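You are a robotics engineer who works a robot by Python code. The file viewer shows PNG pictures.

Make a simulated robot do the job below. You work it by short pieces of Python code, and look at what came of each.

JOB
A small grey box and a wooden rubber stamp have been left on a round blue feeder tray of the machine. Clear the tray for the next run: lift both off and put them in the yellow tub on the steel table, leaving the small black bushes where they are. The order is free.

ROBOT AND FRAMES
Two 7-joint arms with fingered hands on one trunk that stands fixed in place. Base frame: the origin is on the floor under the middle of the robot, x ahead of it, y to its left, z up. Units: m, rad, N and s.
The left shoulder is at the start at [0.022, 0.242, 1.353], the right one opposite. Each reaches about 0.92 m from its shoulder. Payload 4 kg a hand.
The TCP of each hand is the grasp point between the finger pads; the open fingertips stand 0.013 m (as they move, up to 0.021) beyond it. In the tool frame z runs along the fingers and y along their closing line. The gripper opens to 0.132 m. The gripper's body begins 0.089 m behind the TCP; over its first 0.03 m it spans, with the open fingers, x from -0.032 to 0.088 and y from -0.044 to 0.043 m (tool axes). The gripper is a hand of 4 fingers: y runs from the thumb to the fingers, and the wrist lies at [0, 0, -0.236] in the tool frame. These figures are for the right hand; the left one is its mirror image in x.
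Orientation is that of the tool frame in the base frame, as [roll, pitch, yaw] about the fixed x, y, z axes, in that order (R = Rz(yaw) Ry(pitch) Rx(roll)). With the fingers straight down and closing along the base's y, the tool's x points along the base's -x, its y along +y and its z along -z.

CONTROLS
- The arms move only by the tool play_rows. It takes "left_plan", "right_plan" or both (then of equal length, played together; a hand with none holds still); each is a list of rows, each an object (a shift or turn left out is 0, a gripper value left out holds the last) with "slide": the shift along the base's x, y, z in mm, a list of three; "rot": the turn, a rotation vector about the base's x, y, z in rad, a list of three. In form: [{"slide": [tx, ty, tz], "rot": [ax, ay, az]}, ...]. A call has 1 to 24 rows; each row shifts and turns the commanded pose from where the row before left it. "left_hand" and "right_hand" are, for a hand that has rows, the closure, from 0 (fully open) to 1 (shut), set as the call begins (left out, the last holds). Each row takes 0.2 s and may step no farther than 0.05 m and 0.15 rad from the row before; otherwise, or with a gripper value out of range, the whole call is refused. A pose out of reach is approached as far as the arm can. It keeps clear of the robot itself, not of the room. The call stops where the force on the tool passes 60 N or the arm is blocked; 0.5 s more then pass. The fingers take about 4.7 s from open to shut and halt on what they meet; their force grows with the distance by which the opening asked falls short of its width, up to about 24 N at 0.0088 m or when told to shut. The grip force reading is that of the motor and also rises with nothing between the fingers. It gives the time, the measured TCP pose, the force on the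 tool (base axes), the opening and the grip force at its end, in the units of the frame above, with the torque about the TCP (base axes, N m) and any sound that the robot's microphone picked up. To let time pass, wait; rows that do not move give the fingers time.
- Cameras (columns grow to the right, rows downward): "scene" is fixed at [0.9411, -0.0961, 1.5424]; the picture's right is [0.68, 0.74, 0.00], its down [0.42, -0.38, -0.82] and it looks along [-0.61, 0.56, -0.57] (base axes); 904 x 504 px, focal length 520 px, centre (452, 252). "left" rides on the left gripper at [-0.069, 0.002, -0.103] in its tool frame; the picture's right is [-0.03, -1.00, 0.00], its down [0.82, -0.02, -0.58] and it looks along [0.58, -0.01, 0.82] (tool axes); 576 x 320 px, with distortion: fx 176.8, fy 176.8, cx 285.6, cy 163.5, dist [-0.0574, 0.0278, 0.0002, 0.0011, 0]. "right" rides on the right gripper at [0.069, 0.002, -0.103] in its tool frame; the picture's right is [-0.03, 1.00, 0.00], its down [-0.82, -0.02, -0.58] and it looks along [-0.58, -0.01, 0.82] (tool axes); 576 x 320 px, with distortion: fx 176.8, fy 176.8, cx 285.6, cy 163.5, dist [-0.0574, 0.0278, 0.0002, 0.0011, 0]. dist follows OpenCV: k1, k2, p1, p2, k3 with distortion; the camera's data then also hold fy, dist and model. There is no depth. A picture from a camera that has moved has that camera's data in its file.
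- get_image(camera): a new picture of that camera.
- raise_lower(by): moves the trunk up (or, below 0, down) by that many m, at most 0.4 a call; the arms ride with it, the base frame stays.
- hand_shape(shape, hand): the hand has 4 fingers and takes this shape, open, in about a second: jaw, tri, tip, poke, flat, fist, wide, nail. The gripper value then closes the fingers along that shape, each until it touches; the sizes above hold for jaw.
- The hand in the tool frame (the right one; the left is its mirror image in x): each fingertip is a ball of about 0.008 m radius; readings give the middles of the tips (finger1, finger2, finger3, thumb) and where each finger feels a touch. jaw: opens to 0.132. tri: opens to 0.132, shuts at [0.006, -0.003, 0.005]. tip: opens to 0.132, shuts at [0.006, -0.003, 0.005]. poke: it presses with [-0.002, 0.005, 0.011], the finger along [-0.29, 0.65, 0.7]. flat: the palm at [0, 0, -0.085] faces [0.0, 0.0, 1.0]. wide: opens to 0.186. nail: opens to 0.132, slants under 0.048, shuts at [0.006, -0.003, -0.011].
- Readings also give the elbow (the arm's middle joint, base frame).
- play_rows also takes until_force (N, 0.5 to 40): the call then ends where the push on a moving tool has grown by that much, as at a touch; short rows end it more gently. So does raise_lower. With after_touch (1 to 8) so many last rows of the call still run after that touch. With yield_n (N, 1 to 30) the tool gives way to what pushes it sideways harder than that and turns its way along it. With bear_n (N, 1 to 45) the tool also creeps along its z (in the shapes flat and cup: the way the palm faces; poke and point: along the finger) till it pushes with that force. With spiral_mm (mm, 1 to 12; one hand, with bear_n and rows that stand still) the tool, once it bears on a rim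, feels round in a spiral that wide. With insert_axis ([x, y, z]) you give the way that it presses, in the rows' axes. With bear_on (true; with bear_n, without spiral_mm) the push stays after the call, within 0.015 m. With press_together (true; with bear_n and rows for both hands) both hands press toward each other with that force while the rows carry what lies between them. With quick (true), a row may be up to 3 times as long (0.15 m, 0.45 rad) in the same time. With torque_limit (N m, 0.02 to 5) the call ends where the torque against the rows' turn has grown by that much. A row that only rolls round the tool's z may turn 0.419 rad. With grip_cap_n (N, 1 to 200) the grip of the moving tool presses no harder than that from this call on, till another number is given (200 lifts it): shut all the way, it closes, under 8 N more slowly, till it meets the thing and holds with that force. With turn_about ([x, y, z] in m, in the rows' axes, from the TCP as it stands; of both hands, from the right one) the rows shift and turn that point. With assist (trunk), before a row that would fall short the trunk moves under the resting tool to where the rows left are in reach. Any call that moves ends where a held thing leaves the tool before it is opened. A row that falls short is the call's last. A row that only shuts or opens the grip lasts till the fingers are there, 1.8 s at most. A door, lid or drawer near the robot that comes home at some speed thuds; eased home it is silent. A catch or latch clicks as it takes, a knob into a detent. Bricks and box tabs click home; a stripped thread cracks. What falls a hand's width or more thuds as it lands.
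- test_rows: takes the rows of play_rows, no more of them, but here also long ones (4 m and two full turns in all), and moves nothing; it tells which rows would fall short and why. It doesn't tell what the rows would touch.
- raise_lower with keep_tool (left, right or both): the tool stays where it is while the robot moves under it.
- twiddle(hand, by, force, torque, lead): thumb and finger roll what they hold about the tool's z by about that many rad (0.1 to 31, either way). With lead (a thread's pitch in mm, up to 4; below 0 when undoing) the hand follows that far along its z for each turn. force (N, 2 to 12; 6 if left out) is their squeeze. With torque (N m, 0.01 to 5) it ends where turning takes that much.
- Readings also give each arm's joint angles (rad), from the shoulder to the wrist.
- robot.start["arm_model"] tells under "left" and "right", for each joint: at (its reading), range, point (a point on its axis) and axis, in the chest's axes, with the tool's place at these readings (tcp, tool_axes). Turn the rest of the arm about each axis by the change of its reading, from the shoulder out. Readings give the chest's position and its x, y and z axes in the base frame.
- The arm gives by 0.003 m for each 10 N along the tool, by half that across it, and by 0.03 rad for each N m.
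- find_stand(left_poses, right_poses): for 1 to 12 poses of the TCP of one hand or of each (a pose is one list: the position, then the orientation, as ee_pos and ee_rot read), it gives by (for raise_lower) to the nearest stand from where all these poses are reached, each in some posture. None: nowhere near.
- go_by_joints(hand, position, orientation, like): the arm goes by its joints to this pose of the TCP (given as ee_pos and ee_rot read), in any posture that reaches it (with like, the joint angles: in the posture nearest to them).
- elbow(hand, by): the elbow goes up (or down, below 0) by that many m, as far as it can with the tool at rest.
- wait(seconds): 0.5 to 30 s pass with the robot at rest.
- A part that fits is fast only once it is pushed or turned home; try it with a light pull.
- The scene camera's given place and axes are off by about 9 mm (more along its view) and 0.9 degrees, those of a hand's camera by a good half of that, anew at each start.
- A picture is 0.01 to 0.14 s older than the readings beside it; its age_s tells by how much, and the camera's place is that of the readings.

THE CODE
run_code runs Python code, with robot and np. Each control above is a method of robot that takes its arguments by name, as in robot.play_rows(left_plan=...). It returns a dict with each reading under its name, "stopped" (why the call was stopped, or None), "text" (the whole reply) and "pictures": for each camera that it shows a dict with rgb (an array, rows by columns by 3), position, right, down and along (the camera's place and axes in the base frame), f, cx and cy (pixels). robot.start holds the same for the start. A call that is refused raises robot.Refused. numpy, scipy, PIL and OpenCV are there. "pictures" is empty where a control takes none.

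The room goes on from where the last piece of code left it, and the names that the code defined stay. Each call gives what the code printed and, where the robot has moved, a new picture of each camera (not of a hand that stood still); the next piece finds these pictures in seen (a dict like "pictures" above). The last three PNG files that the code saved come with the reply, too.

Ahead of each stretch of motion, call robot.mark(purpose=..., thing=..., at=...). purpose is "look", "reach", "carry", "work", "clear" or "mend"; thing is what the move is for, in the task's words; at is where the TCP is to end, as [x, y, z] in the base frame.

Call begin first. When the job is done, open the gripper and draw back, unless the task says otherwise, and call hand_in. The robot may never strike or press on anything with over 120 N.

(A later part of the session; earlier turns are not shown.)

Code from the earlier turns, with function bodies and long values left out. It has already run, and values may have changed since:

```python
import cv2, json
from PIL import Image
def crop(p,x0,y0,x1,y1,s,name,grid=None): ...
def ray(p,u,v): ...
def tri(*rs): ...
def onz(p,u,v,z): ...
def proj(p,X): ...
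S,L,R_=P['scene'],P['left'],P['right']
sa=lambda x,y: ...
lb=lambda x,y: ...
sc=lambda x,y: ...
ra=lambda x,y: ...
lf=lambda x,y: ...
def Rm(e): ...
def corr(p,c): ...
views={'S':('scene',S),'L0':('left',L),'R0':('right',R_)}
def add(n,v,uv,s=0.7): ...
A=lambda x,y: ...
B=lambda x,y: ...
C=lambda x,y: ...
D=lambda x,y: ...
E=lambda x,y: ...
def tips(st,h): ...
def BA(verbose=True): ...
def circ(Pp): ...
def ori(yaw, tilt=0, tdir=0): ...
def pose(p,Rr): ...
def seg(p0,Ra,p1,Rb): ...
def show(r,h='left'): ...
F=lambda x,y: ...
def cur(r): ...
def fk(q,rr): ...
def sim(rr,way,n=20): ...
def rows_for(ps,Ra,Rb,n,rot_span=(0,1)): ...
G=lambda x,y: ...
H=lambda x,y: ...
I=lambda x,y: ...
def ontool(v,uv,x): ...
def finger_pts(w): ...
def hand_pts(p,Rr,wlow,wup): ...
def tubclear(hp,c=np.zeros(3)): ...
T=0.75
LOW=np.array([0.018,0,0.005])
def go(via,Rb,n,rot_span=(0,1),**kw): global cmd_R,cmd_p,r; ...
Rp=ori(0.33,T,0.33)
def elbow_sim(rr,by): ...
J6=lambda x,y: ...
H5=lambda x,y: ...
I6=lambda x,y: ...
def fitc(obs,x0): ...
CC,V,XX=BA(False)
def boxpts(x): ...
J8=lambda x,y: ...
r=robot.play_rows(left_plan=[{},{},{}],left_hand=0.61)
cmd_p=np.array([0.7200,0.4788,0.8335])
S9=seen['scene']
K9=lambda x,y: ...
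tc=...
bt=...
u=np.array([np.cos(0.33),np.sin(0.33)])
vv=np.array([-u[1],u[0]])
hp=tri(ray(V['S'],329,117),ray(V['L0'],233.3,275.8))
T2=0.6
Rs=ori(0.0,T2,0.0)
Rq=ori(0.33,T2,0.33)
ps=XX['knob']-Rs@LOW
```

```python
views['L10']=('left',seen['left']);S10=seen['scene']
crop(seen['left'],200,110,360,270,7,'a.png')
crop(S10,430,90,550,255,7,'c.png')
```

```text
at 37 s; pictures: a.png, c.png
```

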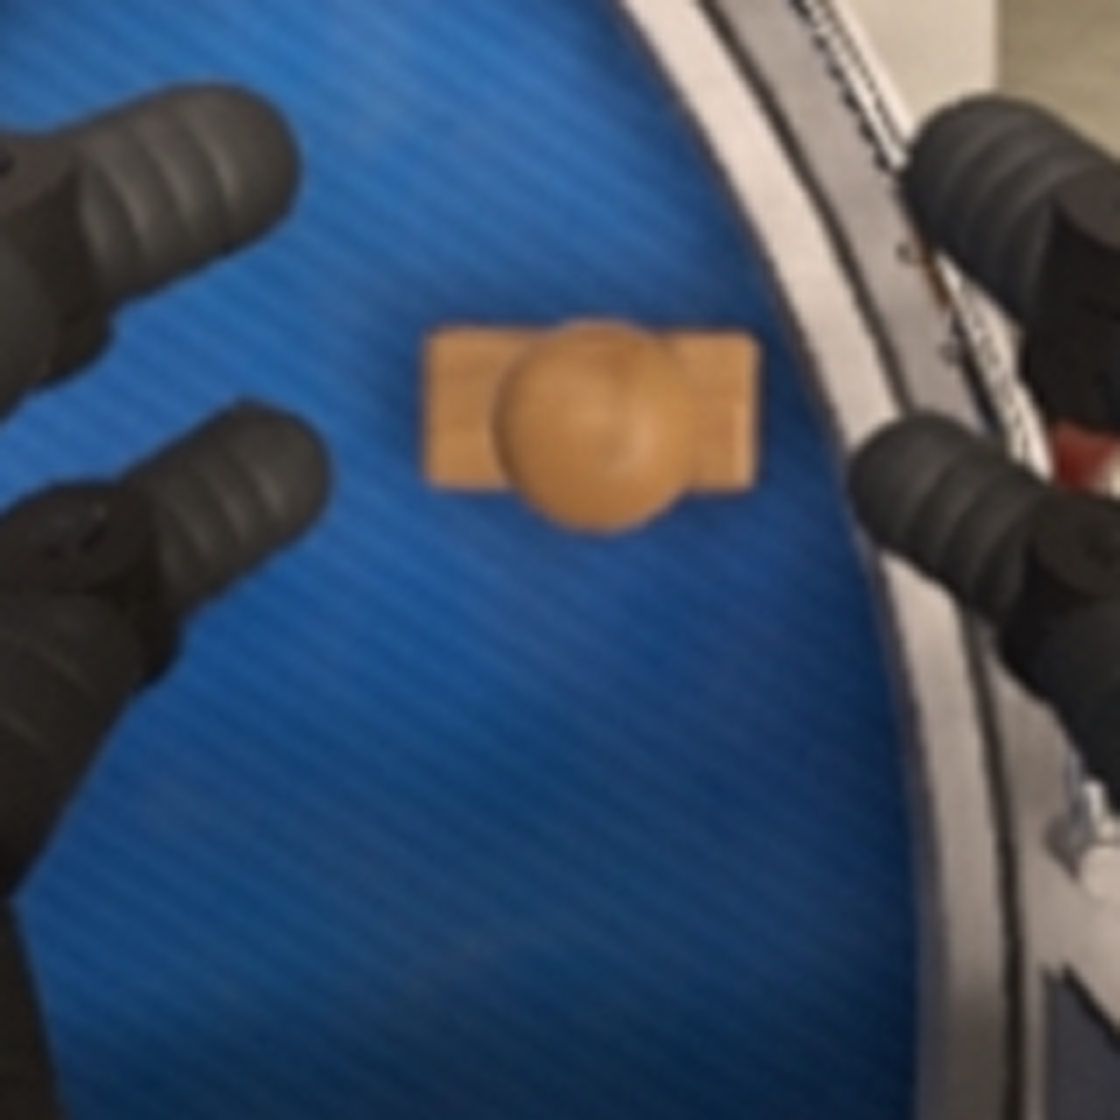

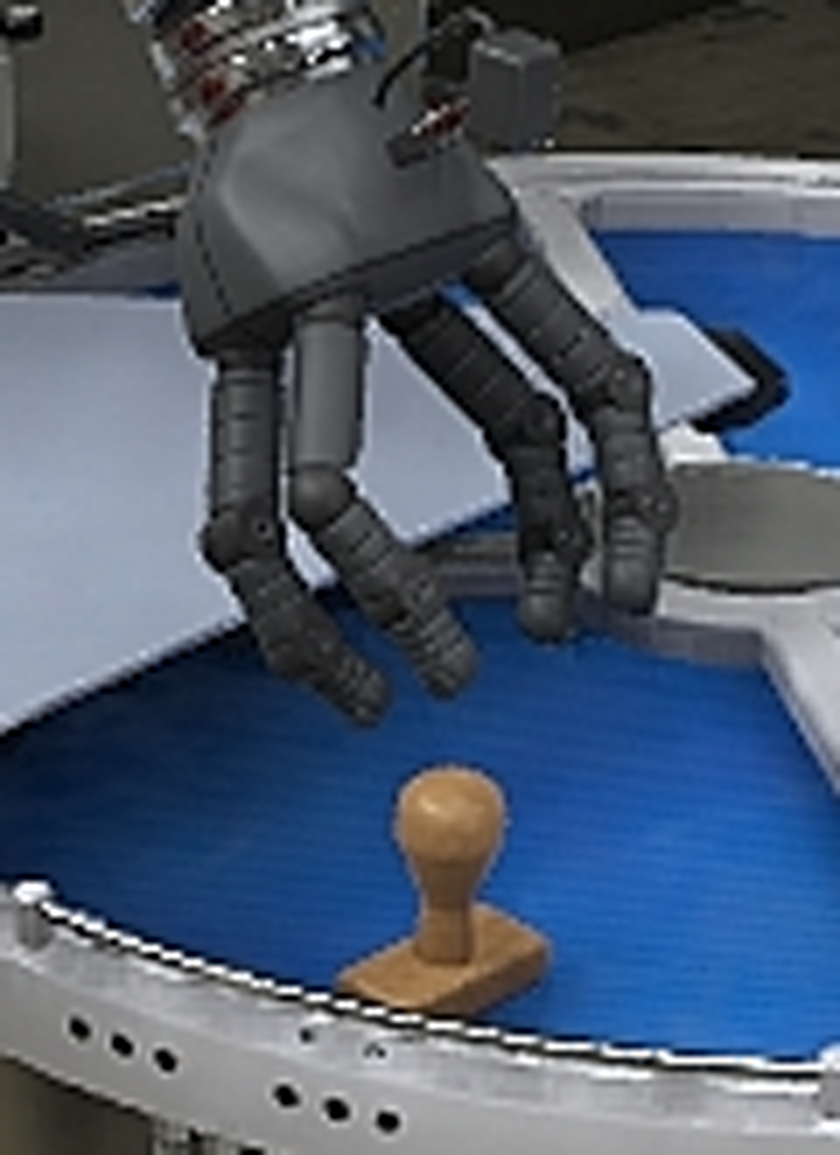

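```python
V['L10']=corr(views['L10'][1],CC['left'])
kn,e=tri(ray(V['L10'],*J6(597,427)),ray(V['S'],430+451/7,90+820/7));print(kn,e,XX['knob'])
sb=np.array([onz(V['L10'],*J6(*a),0.990) for a in [(422,327),(760,333),(756,493),(424,489)]]);print(sb,sb.mean(0))
kz=(kn[2]+XX['knob'][2])/2
ps=np.array([kn[0],kn[1],kz-0.001])-Rs@LOW
p,Rc=cur(r);err=p-cmd_p;print('err',err)
sim(r,[cur(r),(ps,Rs)])
go([ps-0.5*err],Rs,8,left_hand=0.64,until_force=4)
show(r);print(np.round(tips(r,'left'),4))
```

```text
[0.3189 0.5764 1.0358] [0.0005, 0.0005] [0.31870451 0.57671224 1.03564564]
[[0.3336 0.6076 0.99  ]
 [0.3334 0.545  0.99  ]
 [0.3036 0.5452 0.99  ]
 [0.3036 0.6069 0.99  ]] [0.31855  0.576175 0.99    ]
err [0.00056267 0.00118776 0.00156411]
[0.331 0.576 1.049] elbow [-0.121  0.554  1.171] wrist [0.198 0.576 1.244] [ 2.06  2.16 -1.83  2.16 -1.72  1.21 -1.55]
stopped None
time_s 39.3
left_ee_pos [0.3303, 0.5773, 1.0507]
left_ee_rot [-3.141, 0.597, -3.14]
left_ft_force [-0.1, 0.8, 0.1]
left_ft_torque [-0.02, 0.01, 0.02]
left_width 0.0473
left_gripper_force 0.0
left_shape tip
left_fingertips [[-0.0185, 0.0322, 0.0047], [0.0172, 0.0303, 0.0051], [0.0178, -0.0319, 0.0047], [-0.0172, -0.0321, 0.0054]]
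left_joint angles [2.056, 2.159, -1.812, 2.169, -1.712, 1.225, -1.543]
left_elbow [-0.1201, 0.5526, 1.17]
left joints allow a turn about the tool's z of [1.396, -4.538]
chest position [0.0095, 0.0001, 1.2518]
[[0.3482 0.6095 1.0572]
 [0.3189 0.6076 1.0368]
 [0.3183 0.5454 1.0368]
 [0.3476 0.5452 1.0559]]
at 39 s; pictures: scene, left
```

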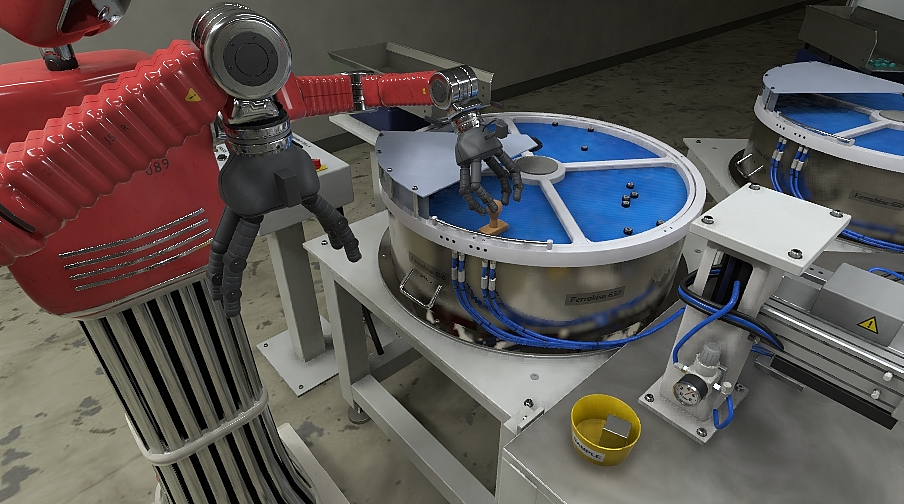

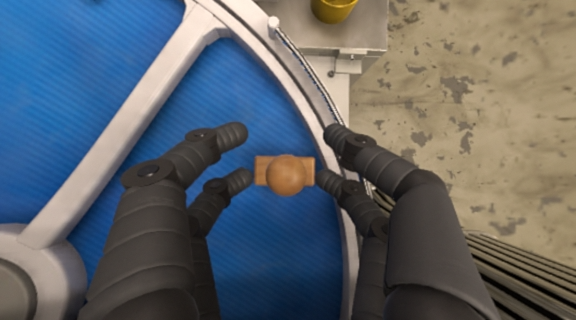

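```python
V['L11']=corr(seen['left'],CC['left']);st11=r
crop(seen['left'],200,110,360,270,7,'a.png')
crop(seen['scene'],430,90,550,255,7,'c.png')
```

```text
at 39 s; pictures: a.png, c.png
```

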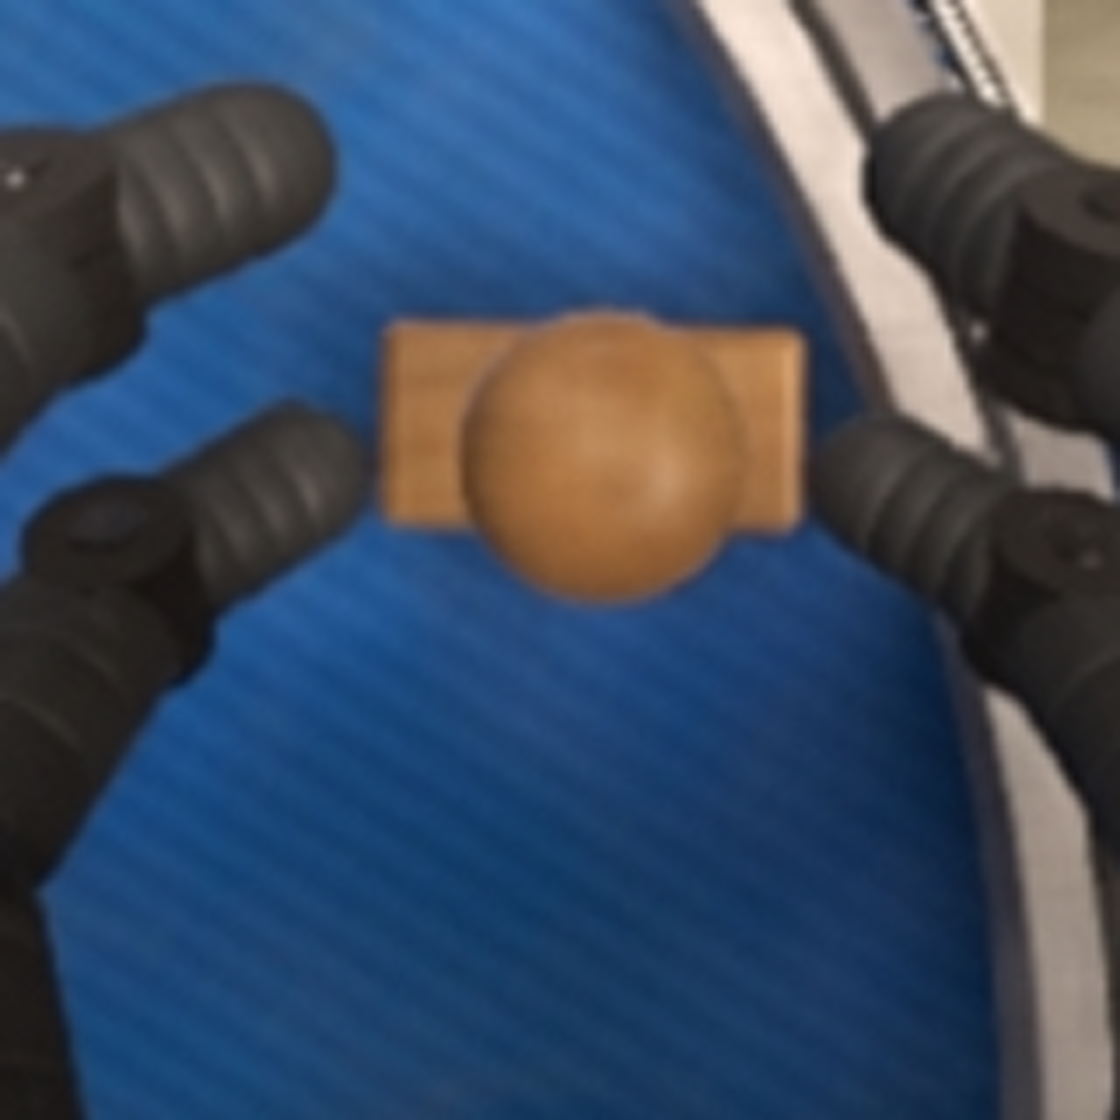

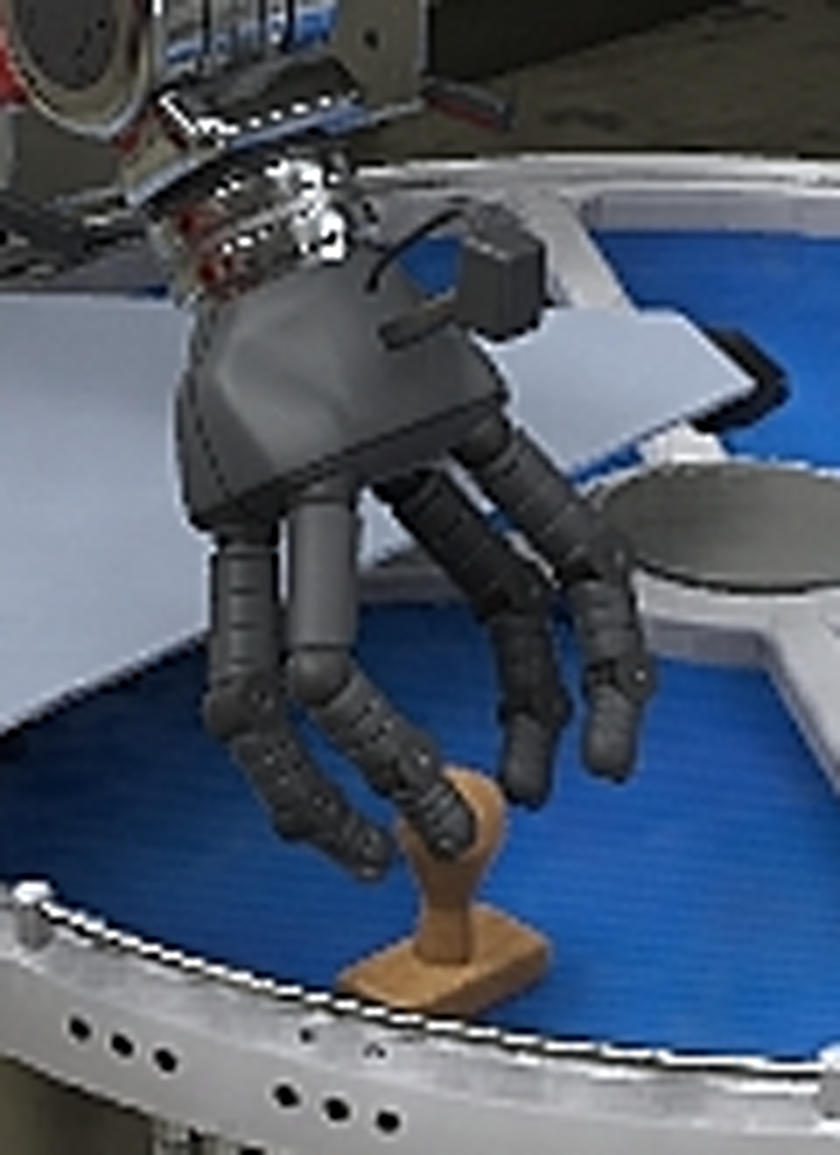

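```python
go([cmd_p+[0.0005,-0.0007,-0.002]],Rs,6,left_hand=0.84,grip_cap_n=12)
show(r)
```

```text
stopped None
time_s 41.6
left_ee_pos [0.329, 0.5748, 1.0508]
left_ee_rot [-3.141, 0.597, -3.14]
left_ft_force [-0.8, -0.2, 4.6]
left_ft_torque [-0.02, 0.05, 0.02]
left_width 0.021
left_gripper_force 0.1
left_shape tip
left_fingertips [[-0.0177, 0.0182, 0.0056], [0.0182, 0.0214, 0.0059], [0.018, -0.021, 0.0054], [-0.0174, -0.0183, 0.0049]]
left_touch [None, [0.0185, 0.0162, 0.0074], [0.0176, -0.0155, 0.0078], None]
left_joint angles [2.053, 2.159, -1.812, 2.173, -1.716, 1.222, -1.539]
left_elbow [-0.1201, 0.5526, 1.17]
left joints allow a turn about the tool's z of [1.396, -4.538]
chest position [0.0088, -0.0013, 1.2502]
at 42 s; pictures: scene, left
```

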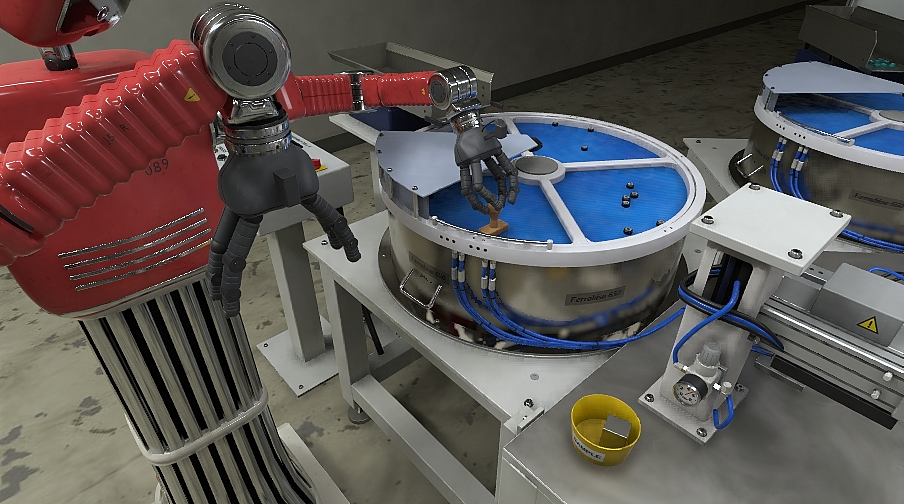

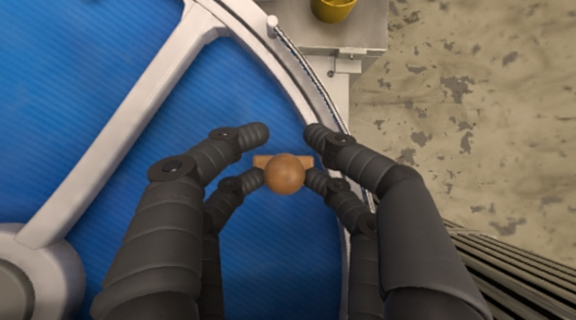

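```python
st12=r;L12=seen['left']
robot.mark(purpose='carry',thing='wooden rubber stamp',at=[0.689,0.470,0.849])
go([cmd_p+[0,0.001,0.025]],Rs,5)
show(r)
```

```text
stopped None
time_s 43.5
left_ee_pos [0.3305, 0.576, 1.0745]
left_ee_rot [-3.141, 0.597, -3.14]
left_ft_force [-0.5, -0.8, -1.2]
left_ft_torque [-0.03, 0.0, 0.0]
left_width 0.0212
left_gripper_force 0.0
left_shape tip
left_fingertips [[-0.0177, 0.0182, 0.0056], [0.0182, 0.0214, 0.0059], [0.018, -0.021, 0.0054], [-0.0174, -0.0183, 0.0049]]
left_touch [None, [0.0178, 0.0144, 0.0064], [0.0178, -0.0149, 0.0073], None]
left_joint angles [2.068, 2.14, -1.754, 2.168, -1.681, 1.285, -1.534]
left_elbow [-0.1144, 0.5572, 1.1679]
left joints allow a turn about the tool's z of [1.396, -4.538]
chest position [0.0091, -0.0008, 1.2506]
at 43 s; pictures: scene, left
```

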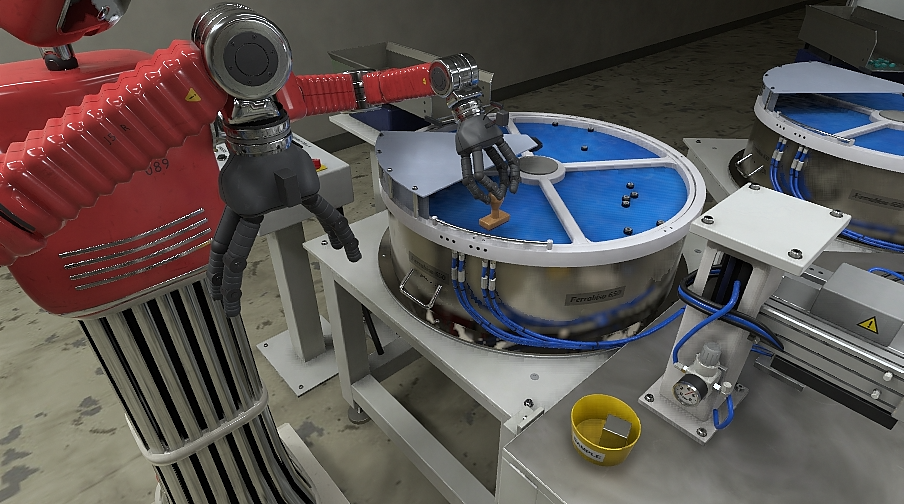

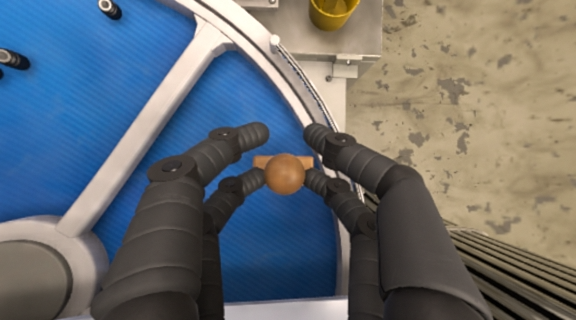

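```python
crop(L12,230,130,340,220,8,'a.png')
crop(robot.get_image(camera='left')['pictures']['left'],230,130,340,220,8,'b.png')
crop(seen['scene'],430,120,550,255,7,'c.png')
```

```text
at 43 s; pictures: a.png, b.png, c.png
```

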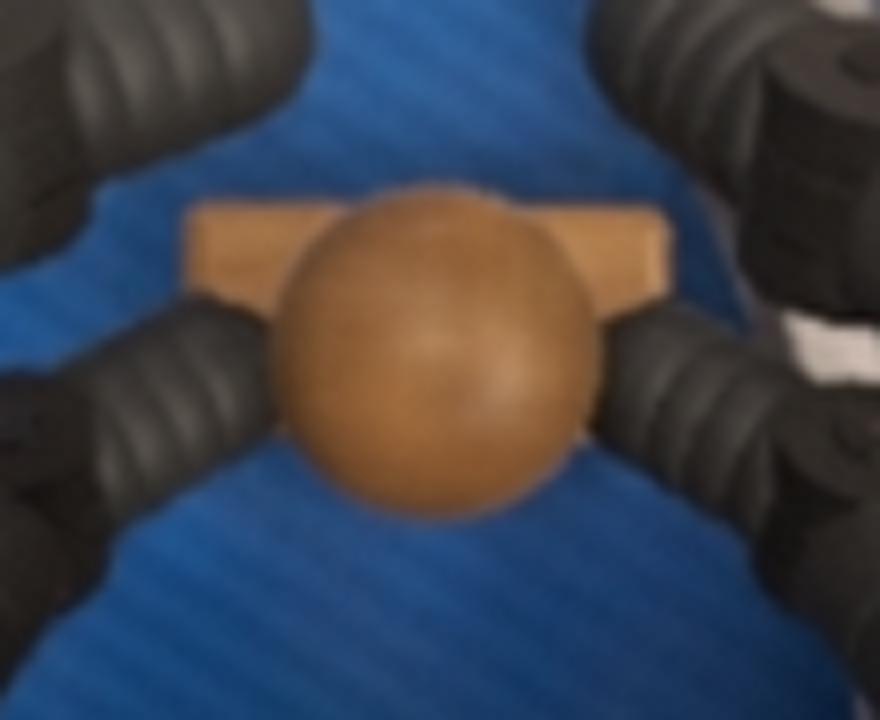

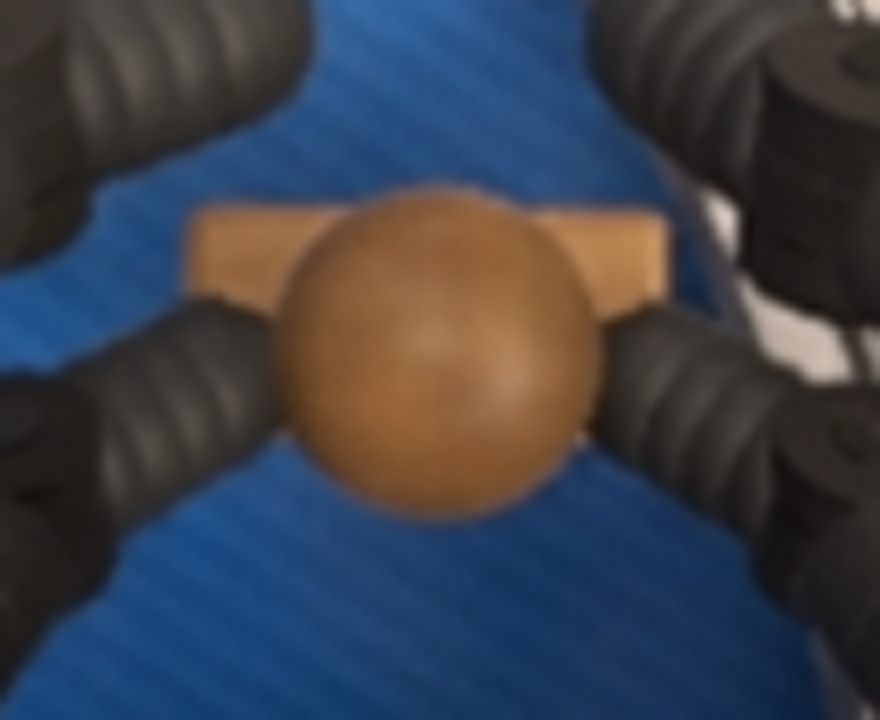

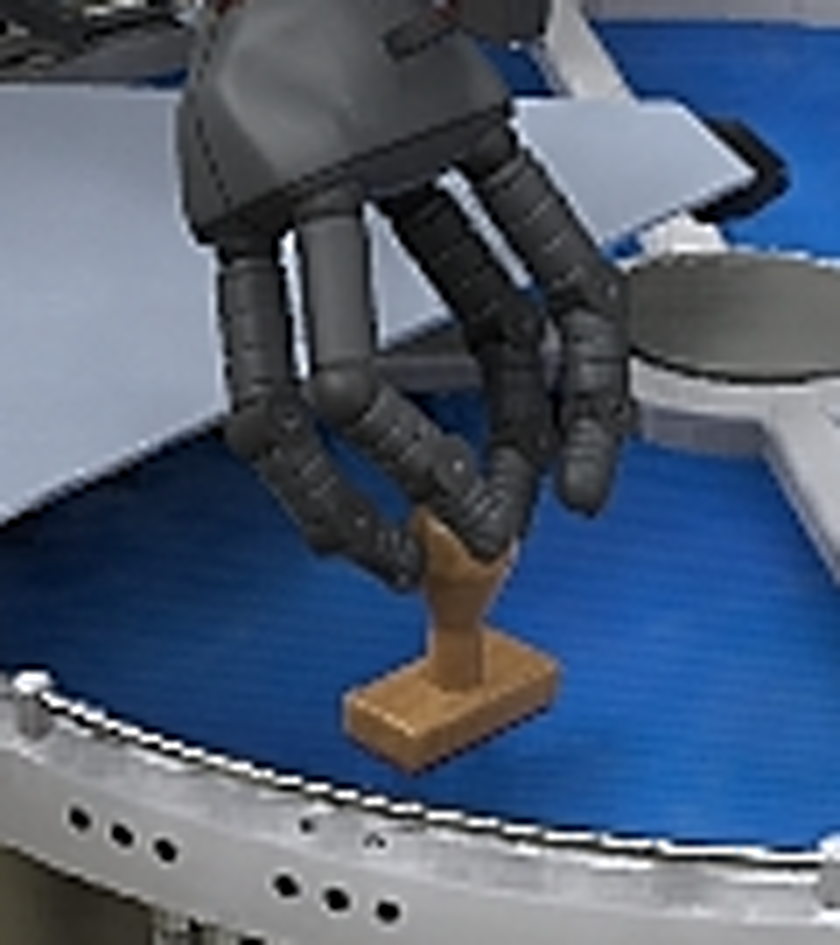

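```python
tcen=np.array([0.6933,0.4718])
hov=np.r_[tcen+u*(-0.021+0.0105),0.912]
via=[[0.345,0.575,1.115],[0.44,0.545,1.137],[0.60,0.49,1.08],[0.675,0.469,0.985],hov]
sim(r,[cur(r),(np.array(via[1]),ori(0.09,T2,0.09)),(np.array(via[2]),ori(0.2,T2,0.2)),(hov,Rq),(hov-[0,0,0.065],Rq)])
go(via,Rq,24,(0.05,0.85))
show(r);st13=r
```

```text
[0.44  0.545 1.137] elbow [1.000e-03 5.950e-01 1.231e+00] wrist [0.307 0.533 1.332] [ 2.09  1.75 -1.75  2.03 -1.73  1.32 -1.19]
[0.6  0.49 1.08] elbow [0.159 0.57  1.284] wrist [0.469 0.463 1.275] [ 1.92  1.26 -1.9   1.71 -1.87  1.06 -0.84]
[0.683 0.468 0.912] elbow [0.266 0.505 1.234] wrist [0.557 0.425 1.107] [ 1.59  0.92 -1.98  1.3  -2.02  0.76 -0.54]
[0.683 0.468 0.847] elbow [0.278 0.488 1.203] wrist [0.557 0.425 1.042] [ 1.46  0.85 -1.99  1.19 -2.07  0.64 -0.49]
stopped None
time_s 48.8
left_ee_pos [0.6814, 0.4685, 0.9138]
left_ee_rot [-3.136, 0.601, -2.807]
left_ft_force [-0.3, -0.4, -0.1]
left_ft_torque [-0.02, -0.04, -0.01]
left_width 0.0212
left_gripper_force 0.1
left_shape tip
left_fingertips [[-0.0177, 0.0182, 0.0056], [0.0171, 0.0201, 0.0051], [0.0182, -0.0199, 0.0044], [-0.0174, -0.0183, 0.0049]]
left_touch [None, [0.0183, 0.0153, 0.0062], [0.018, -0.0154, 0.0072], None]
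left_joint angles [1.557, 0.937, -1.915, 1.328, -2.049, 0.787, -0.545]
left_elbow [0.2649, 0.5114, 1.231]
left joints allow a turn about the tool's z of [2.618, -3.665]
chest position [0.0095, -0.0008, 1.2509]
at 49 s; pictures: scene, left
```

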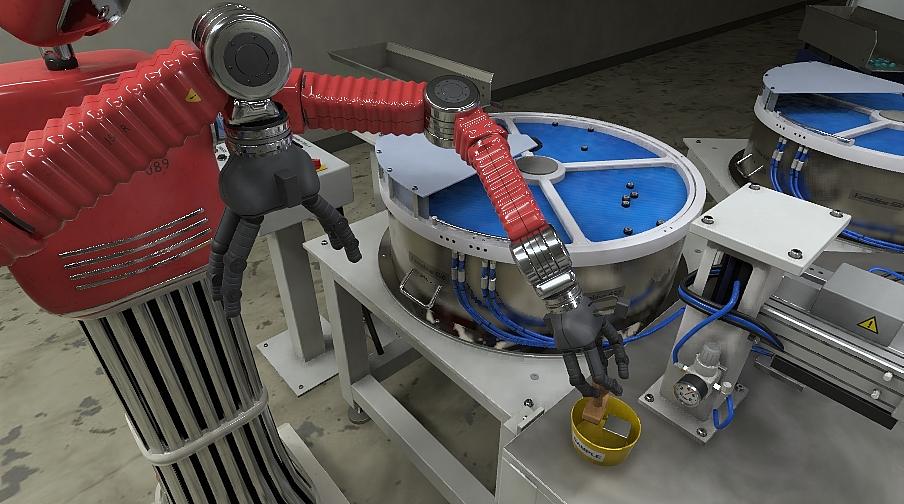

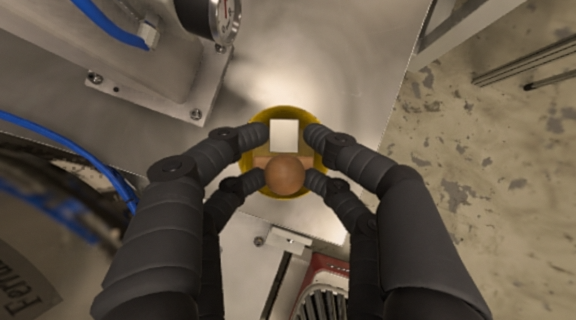

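```python
V['L13']=corr(seen['left'],CC['left'])
crop(seen['left'],200,90,360,250,7,'a.png')
crop(seen['scene'],555,370,665,480,10,'c.png')
```

```text
at 49 s; pictures: a.png, c.png
```

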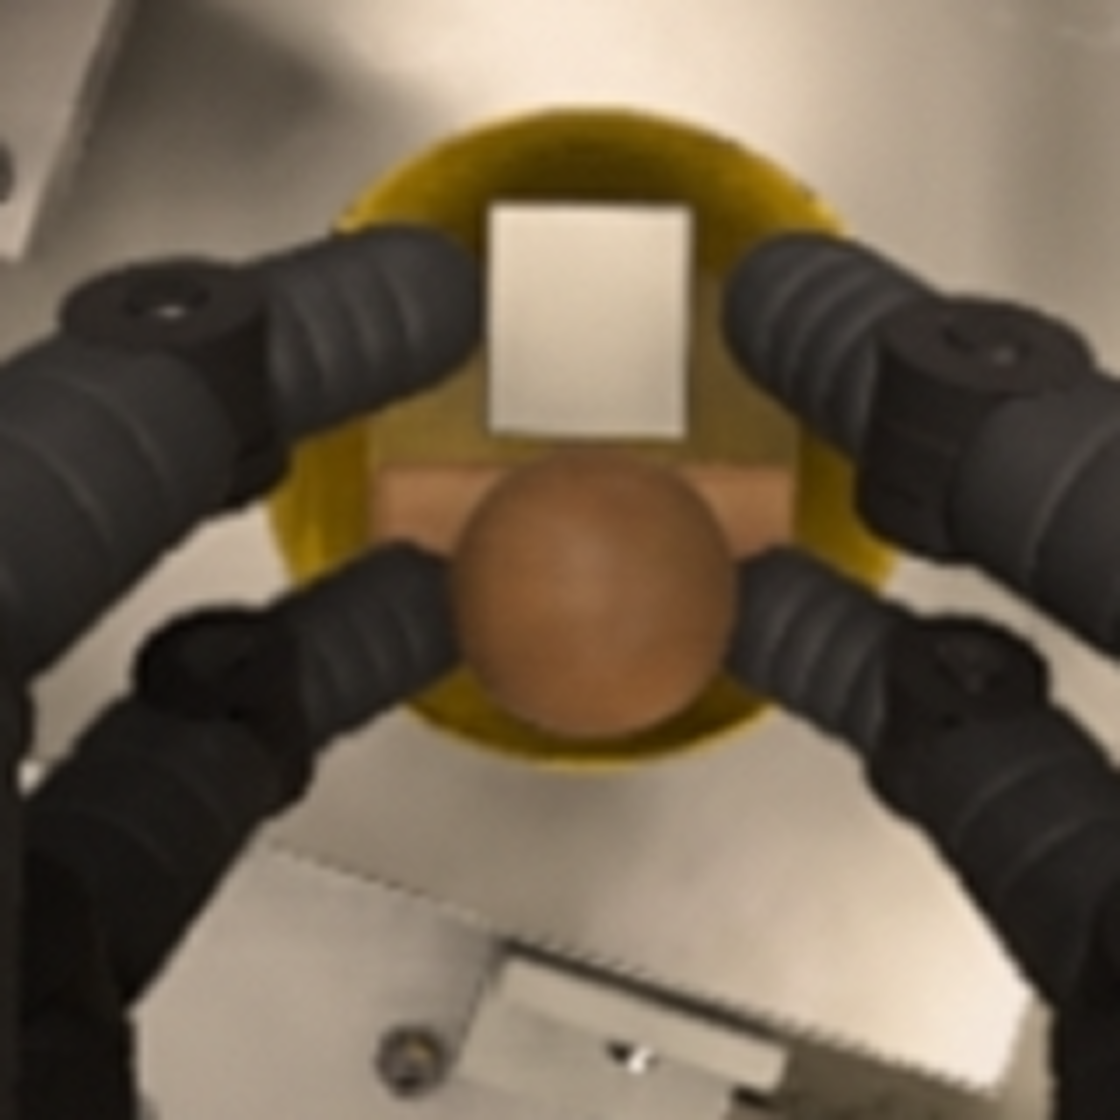

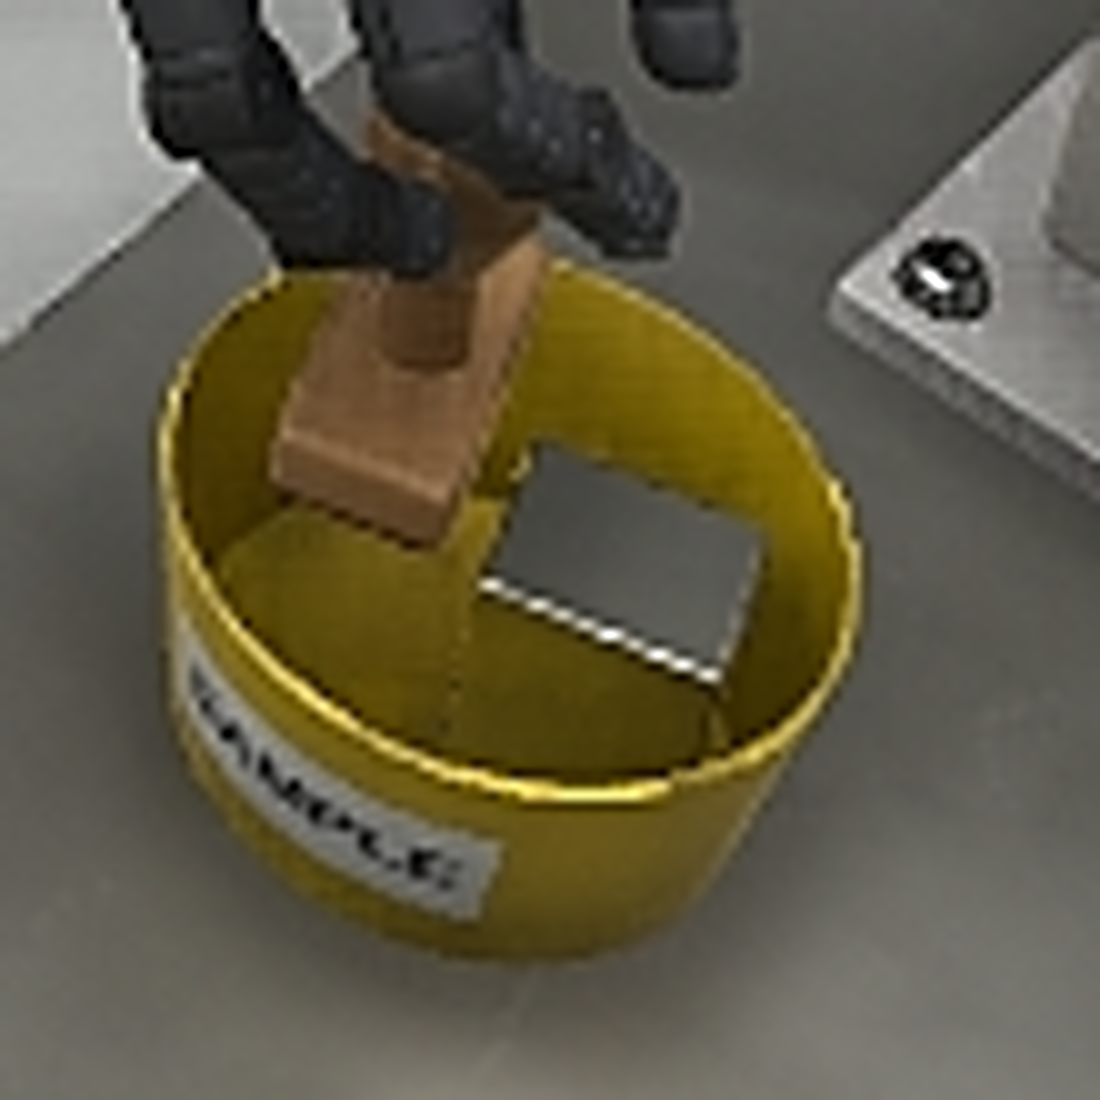

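```python
J13=lambda x,y:(200+x/7,90+y/7)
tc=circ([onz(V['L13'],*J13(*a),0.8235) for a in [(345,220),(420,152),(500,116),(590,107),(690,124),(770,168),(835,230),(890,580),(775,712),(690,755),(580,772),(480,752),(405,712),(297,580),(270,510)]]);print(tc)
uvw=lambda X:(round(float((X[:2]-tc[0])@u),4),round(float((X[:2]-tc[0])@vv),4),round(float(X[2]),4))
print('box',[uvw(onz(V['L13'],*J13(*a),0.8225)) for a in [(489,204),(694,208),(686,439),(489,433)]])
zt=0.9138-(1.0508-0.990)
print('stamp',[uvw(onz(V['L13'],*J13(*a),zt)) for a in [(373,466),(798,471)]])
print('stamp scene',[uvw(onz(V['S'],*K9(*a),zt)) for a in [(275,437),(455,497),(548,235)]])
print(tri(ray(V['L13'],*J13(798,471)),ray(V['S'],*K9(455,497))))
print('knob',uvw(onz(V['L13'],*J13(595,595),0.9138-0.015)),cmd_p)
```

```text
(array([0.6932, 0.4702]), np.float64(0.0561), np.float64(0.0006))
box [(0.0399, 0.0179, 0.8225), (0.04, -0.017, 0.8225), (0.0005, -0.0161, 0.8225), (0.001, 0.0174, 0.8225)]
stamp [(-0.0055, 0.0324, 0.853), (-0.0053, -0.0297, 0.853)]
stamp scene [(-0.0347, -0.0282, 0.853), (-0.006, -0.0255, 0.853), (-0.0074, 0.0349, 0.853)]
(array([0.6973, 0.4411, 0.8569]), [0.0001, 0.0001])
knob (-0.0201, 0.0012, 0.8988) [0.68336656 0.46839755 0.912     ]
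at 49 s; pictures: none, as the robot has not moved
```

```python
c0=cmd_p.copy()
w1=np.r_[c0[:2]+u*0.0015-vv*0.0015,0.885];w2=np.r_[c0[:2]+u*0.004-vv*0.0015,0.86];w3=np.r_[w2[:2],0.845]
robot.mark(purpose='carry',thing='wooden rubber stamp',at=[float(w3[0]),float(w3[1]),0.849])
go([w1,w2,w3],Rq,15,until_force=2.5)
show(r)
```

```text
stopped stopped in row 15 (left hand): the force on the tool changed by as much as was asked; the commanded pose now lies on the row's line, as far along as the tool got
time_s 52.7
left_ee_pos [0.6857, 0.4676, 0.851]
left_ee_rot [-3.136, 0.601, -2.807]
left_ft_force [-0.6, -0.2, 0.9]
left_ft_torque [-0.01, -0.03, -0.01]
left_width 0.0213
left_gripper_force 0.1
left_shape tip
left_fingertips [[-0.0177, 0.0182, 0.0056], [0.0171, 0.0201, 0.0051], [0.0182, -0.0199, 0.0044], [-0.0174, -0.0183, 0.0049]]
left_touch [None, [0.0178, 0.0149, 0.0067], [0.0179, -0.0154, 0.0073], None]
left_joint angles [1.429, 0.866, -1.913, 1.201, -2.094, 0.677, -0.51]
left_elbow [0.2754, 0.4925, 1.2001]
left joints allow a turn about the tool's z of [2.618, -3.84]
chest position [0.0094, -0.0009, 1.2509]
at 53 s; pictures: scene, left
```

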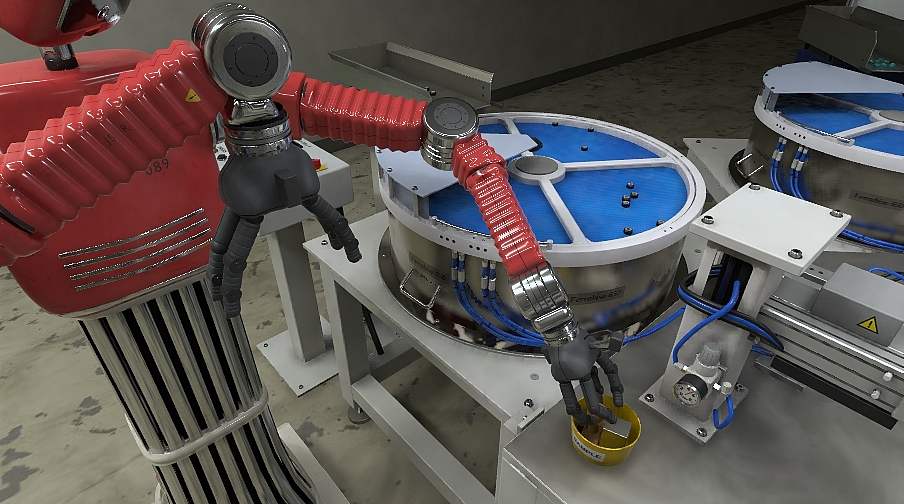

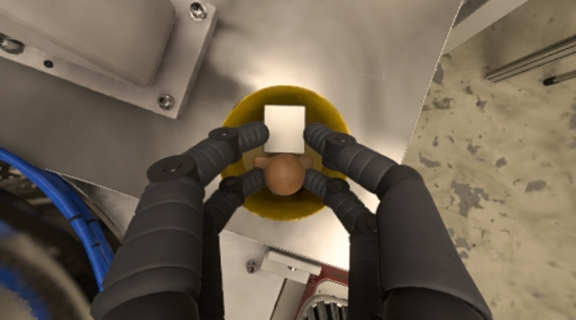

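```python
crop(seen['left'],190,60,380,250,6,'a.png')
crop(seen['scene'],555,370,665,480,10,'c.png')
```

```text
at 53 s; pictures: a.png, c.png
```

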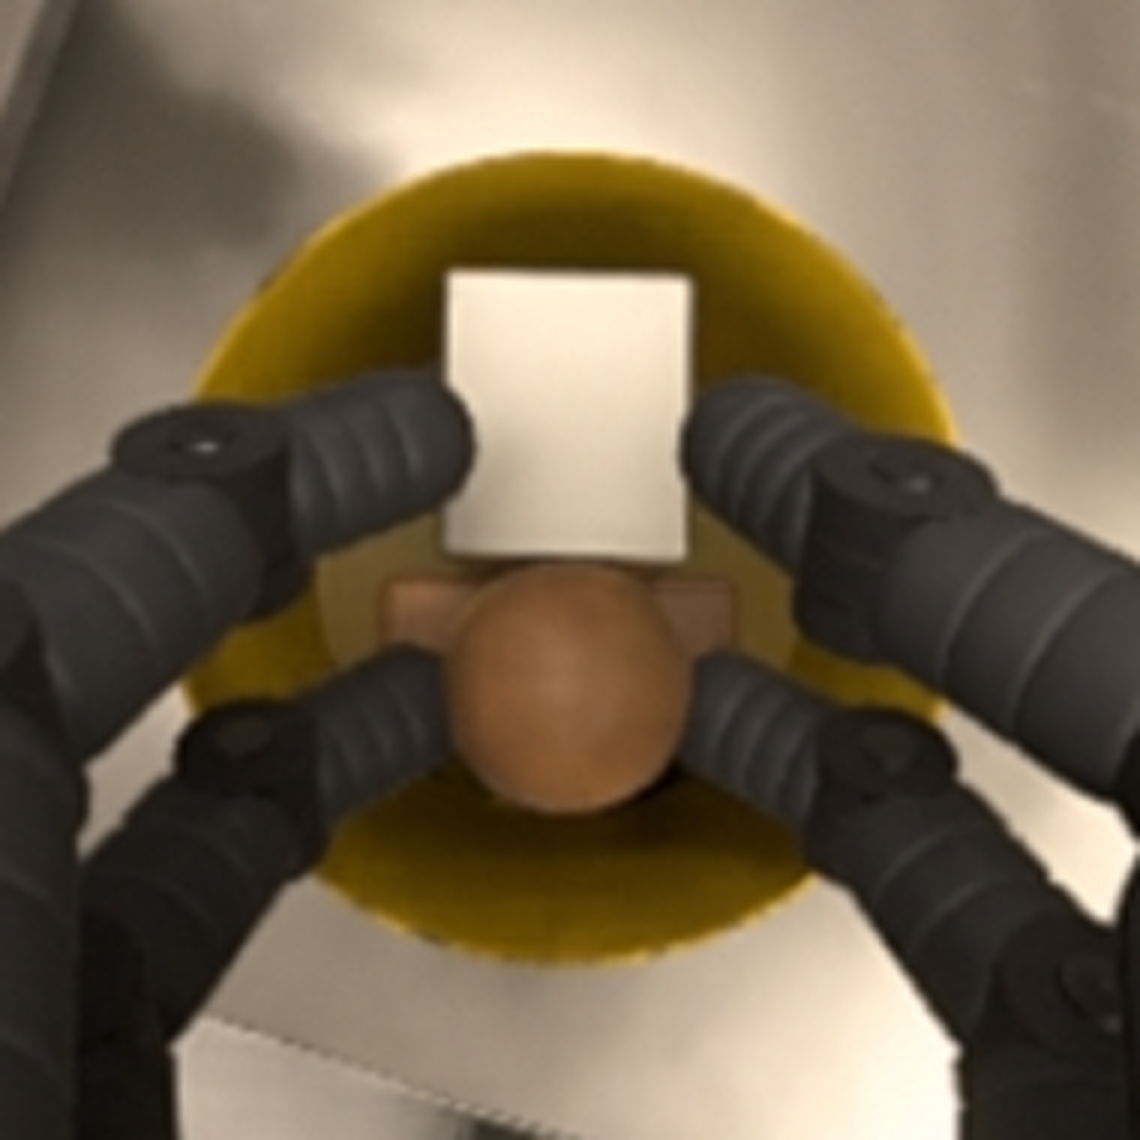

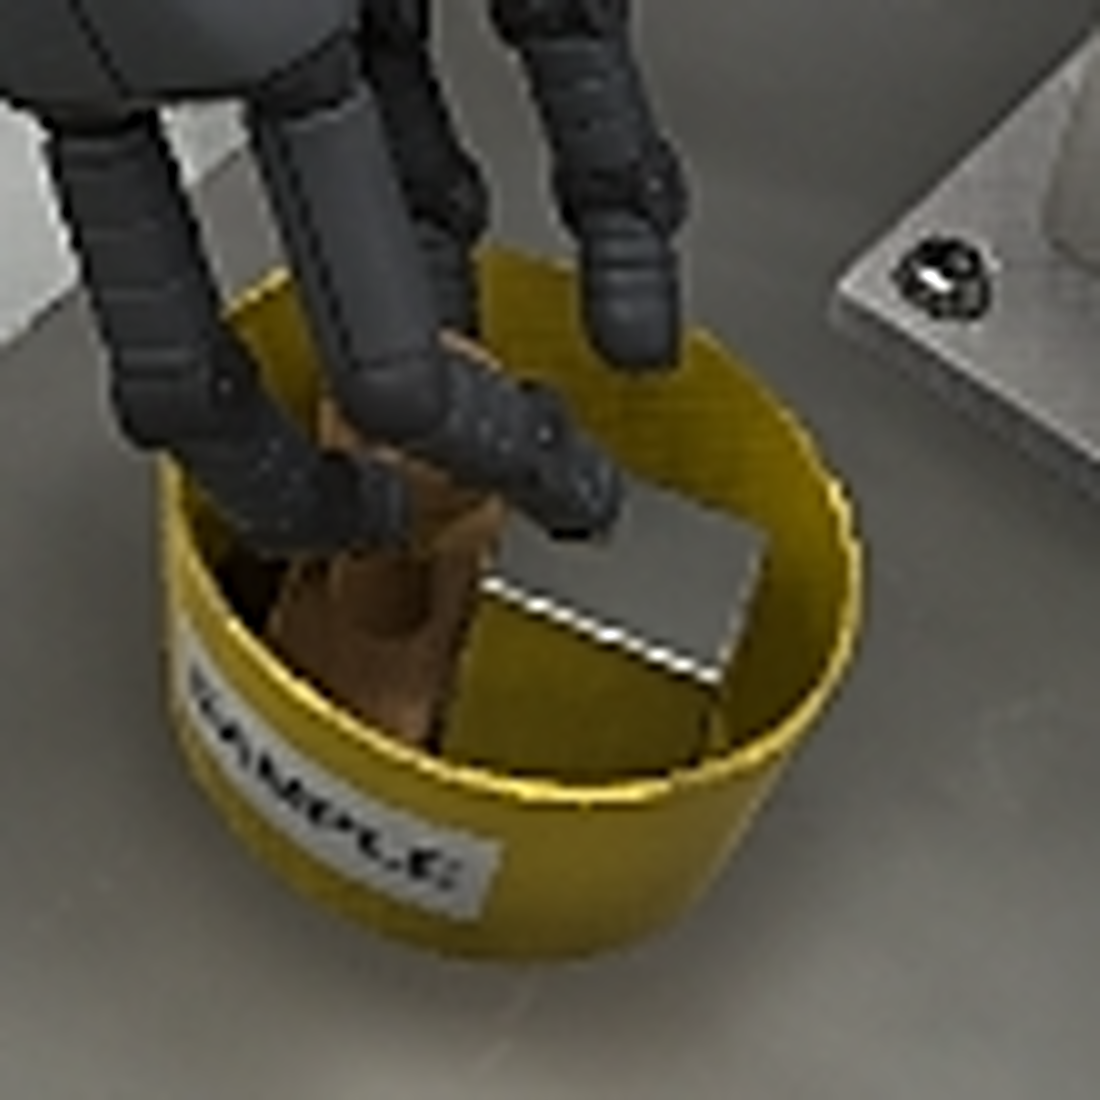

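```python
robot.mark(purpose='clear',thing='wooden rubber stamp',at=[0.63,0.42,1.03])
r=robot.play_rows(left_plan=[{}],left_hand=0.57);show(r)
tch=r.get('left_touch')
if not tch or all(t is None for t in tch):
    go([cmd_p+[-0.002,-0.001,0.05],[0.665,0.452,0.97],[0.63,0.42,1.03]],Rq,12,left_hand=0.0)
    show(r)
```

```text
stopped None
time_s 54.5
left_ee_pos [0.6858, 0.4675, 0.8509]
left_ee_rot [-3.136, 0.601, -2.807]
left_ft_force [0.9, -0.1, -0.3]
left_mean force [-0.01, -0.2, -0.16]
left_ft_torque [0.01, 0.03, 0.02]
left_width 0.0559
left_gripper_force 0.1
left_shape tip
left_fingertips [[-0.0172, 0.0358, 0.0055], [0.0182, 0.0361, 0.0045], [0.0176, -0.0353, 0.0051], [-0.0186, -0.0359, 0.0048]]
left_joint angles [1.429, 0.866, -1.913, 1.201, -2.094, 0.677, -0.51]
left_elbow [0.2754, 0.4925, 1.2001]
left joints allow a turn about the tool's z of [2.618, -3.84]
chest position [0.0095, -0.0008, 1.2509]
stopped None
time_s 57.3
left_ee_pos [0.6319, 0.4204, 1.0278]
left_ee_rot [3.135, 0.597, -2.812]
left_ft_force [0.2, 0.0, -0.3]
left_ft_torque [0.01, 0.0, -0.01]
left_width 0.1314
left_gripper_force 0.0
left_shape tip
left_fingertips [[-0.0187, 0.0746, 0.0046], [0.0188, 0.0736, 0.0046], [0.0177, -0.0745, 0.0054], [-0.0177, -0.0744, 0.0057]]
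left_joint angles [1.752, 1.072, -1.841, 1.703, -2.058, 1.11, -0.456]
left_elbow [0.2199, 0.5377, 1.2742]
left joints allow a turn about the tool's z of [2.618, -3.491]
chest position [0.0094, -0.0009, 1.2509]
at 57 s; pictures: scene, left
```

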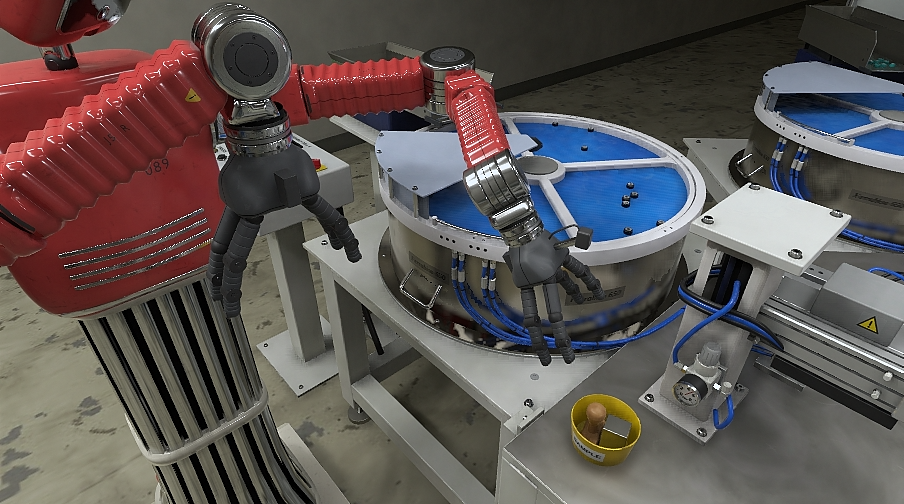

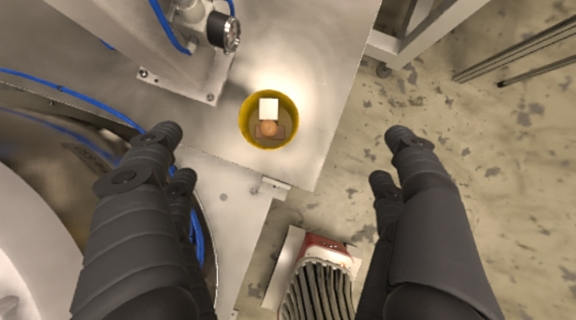

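```python
Sf=robot.get_image(camera='scene')['pictures']['scene']
crop(Sf,555,370,665,480,8,'c.png')
crop(seen['left'],180,60,340,200,6,'a.png')
im=np.vstack([S['rgb'][105:265,420:720],Sf['rgb'][105:265,420:720]])
Image.fromarray(cv2.resize(im,None,fx=3.5,fy=3.5,interpolation=cv2.INTER_CUBIC)).save('b.png')
```

```text
at 57 s; pictures: c.png, a.png, b.png
```

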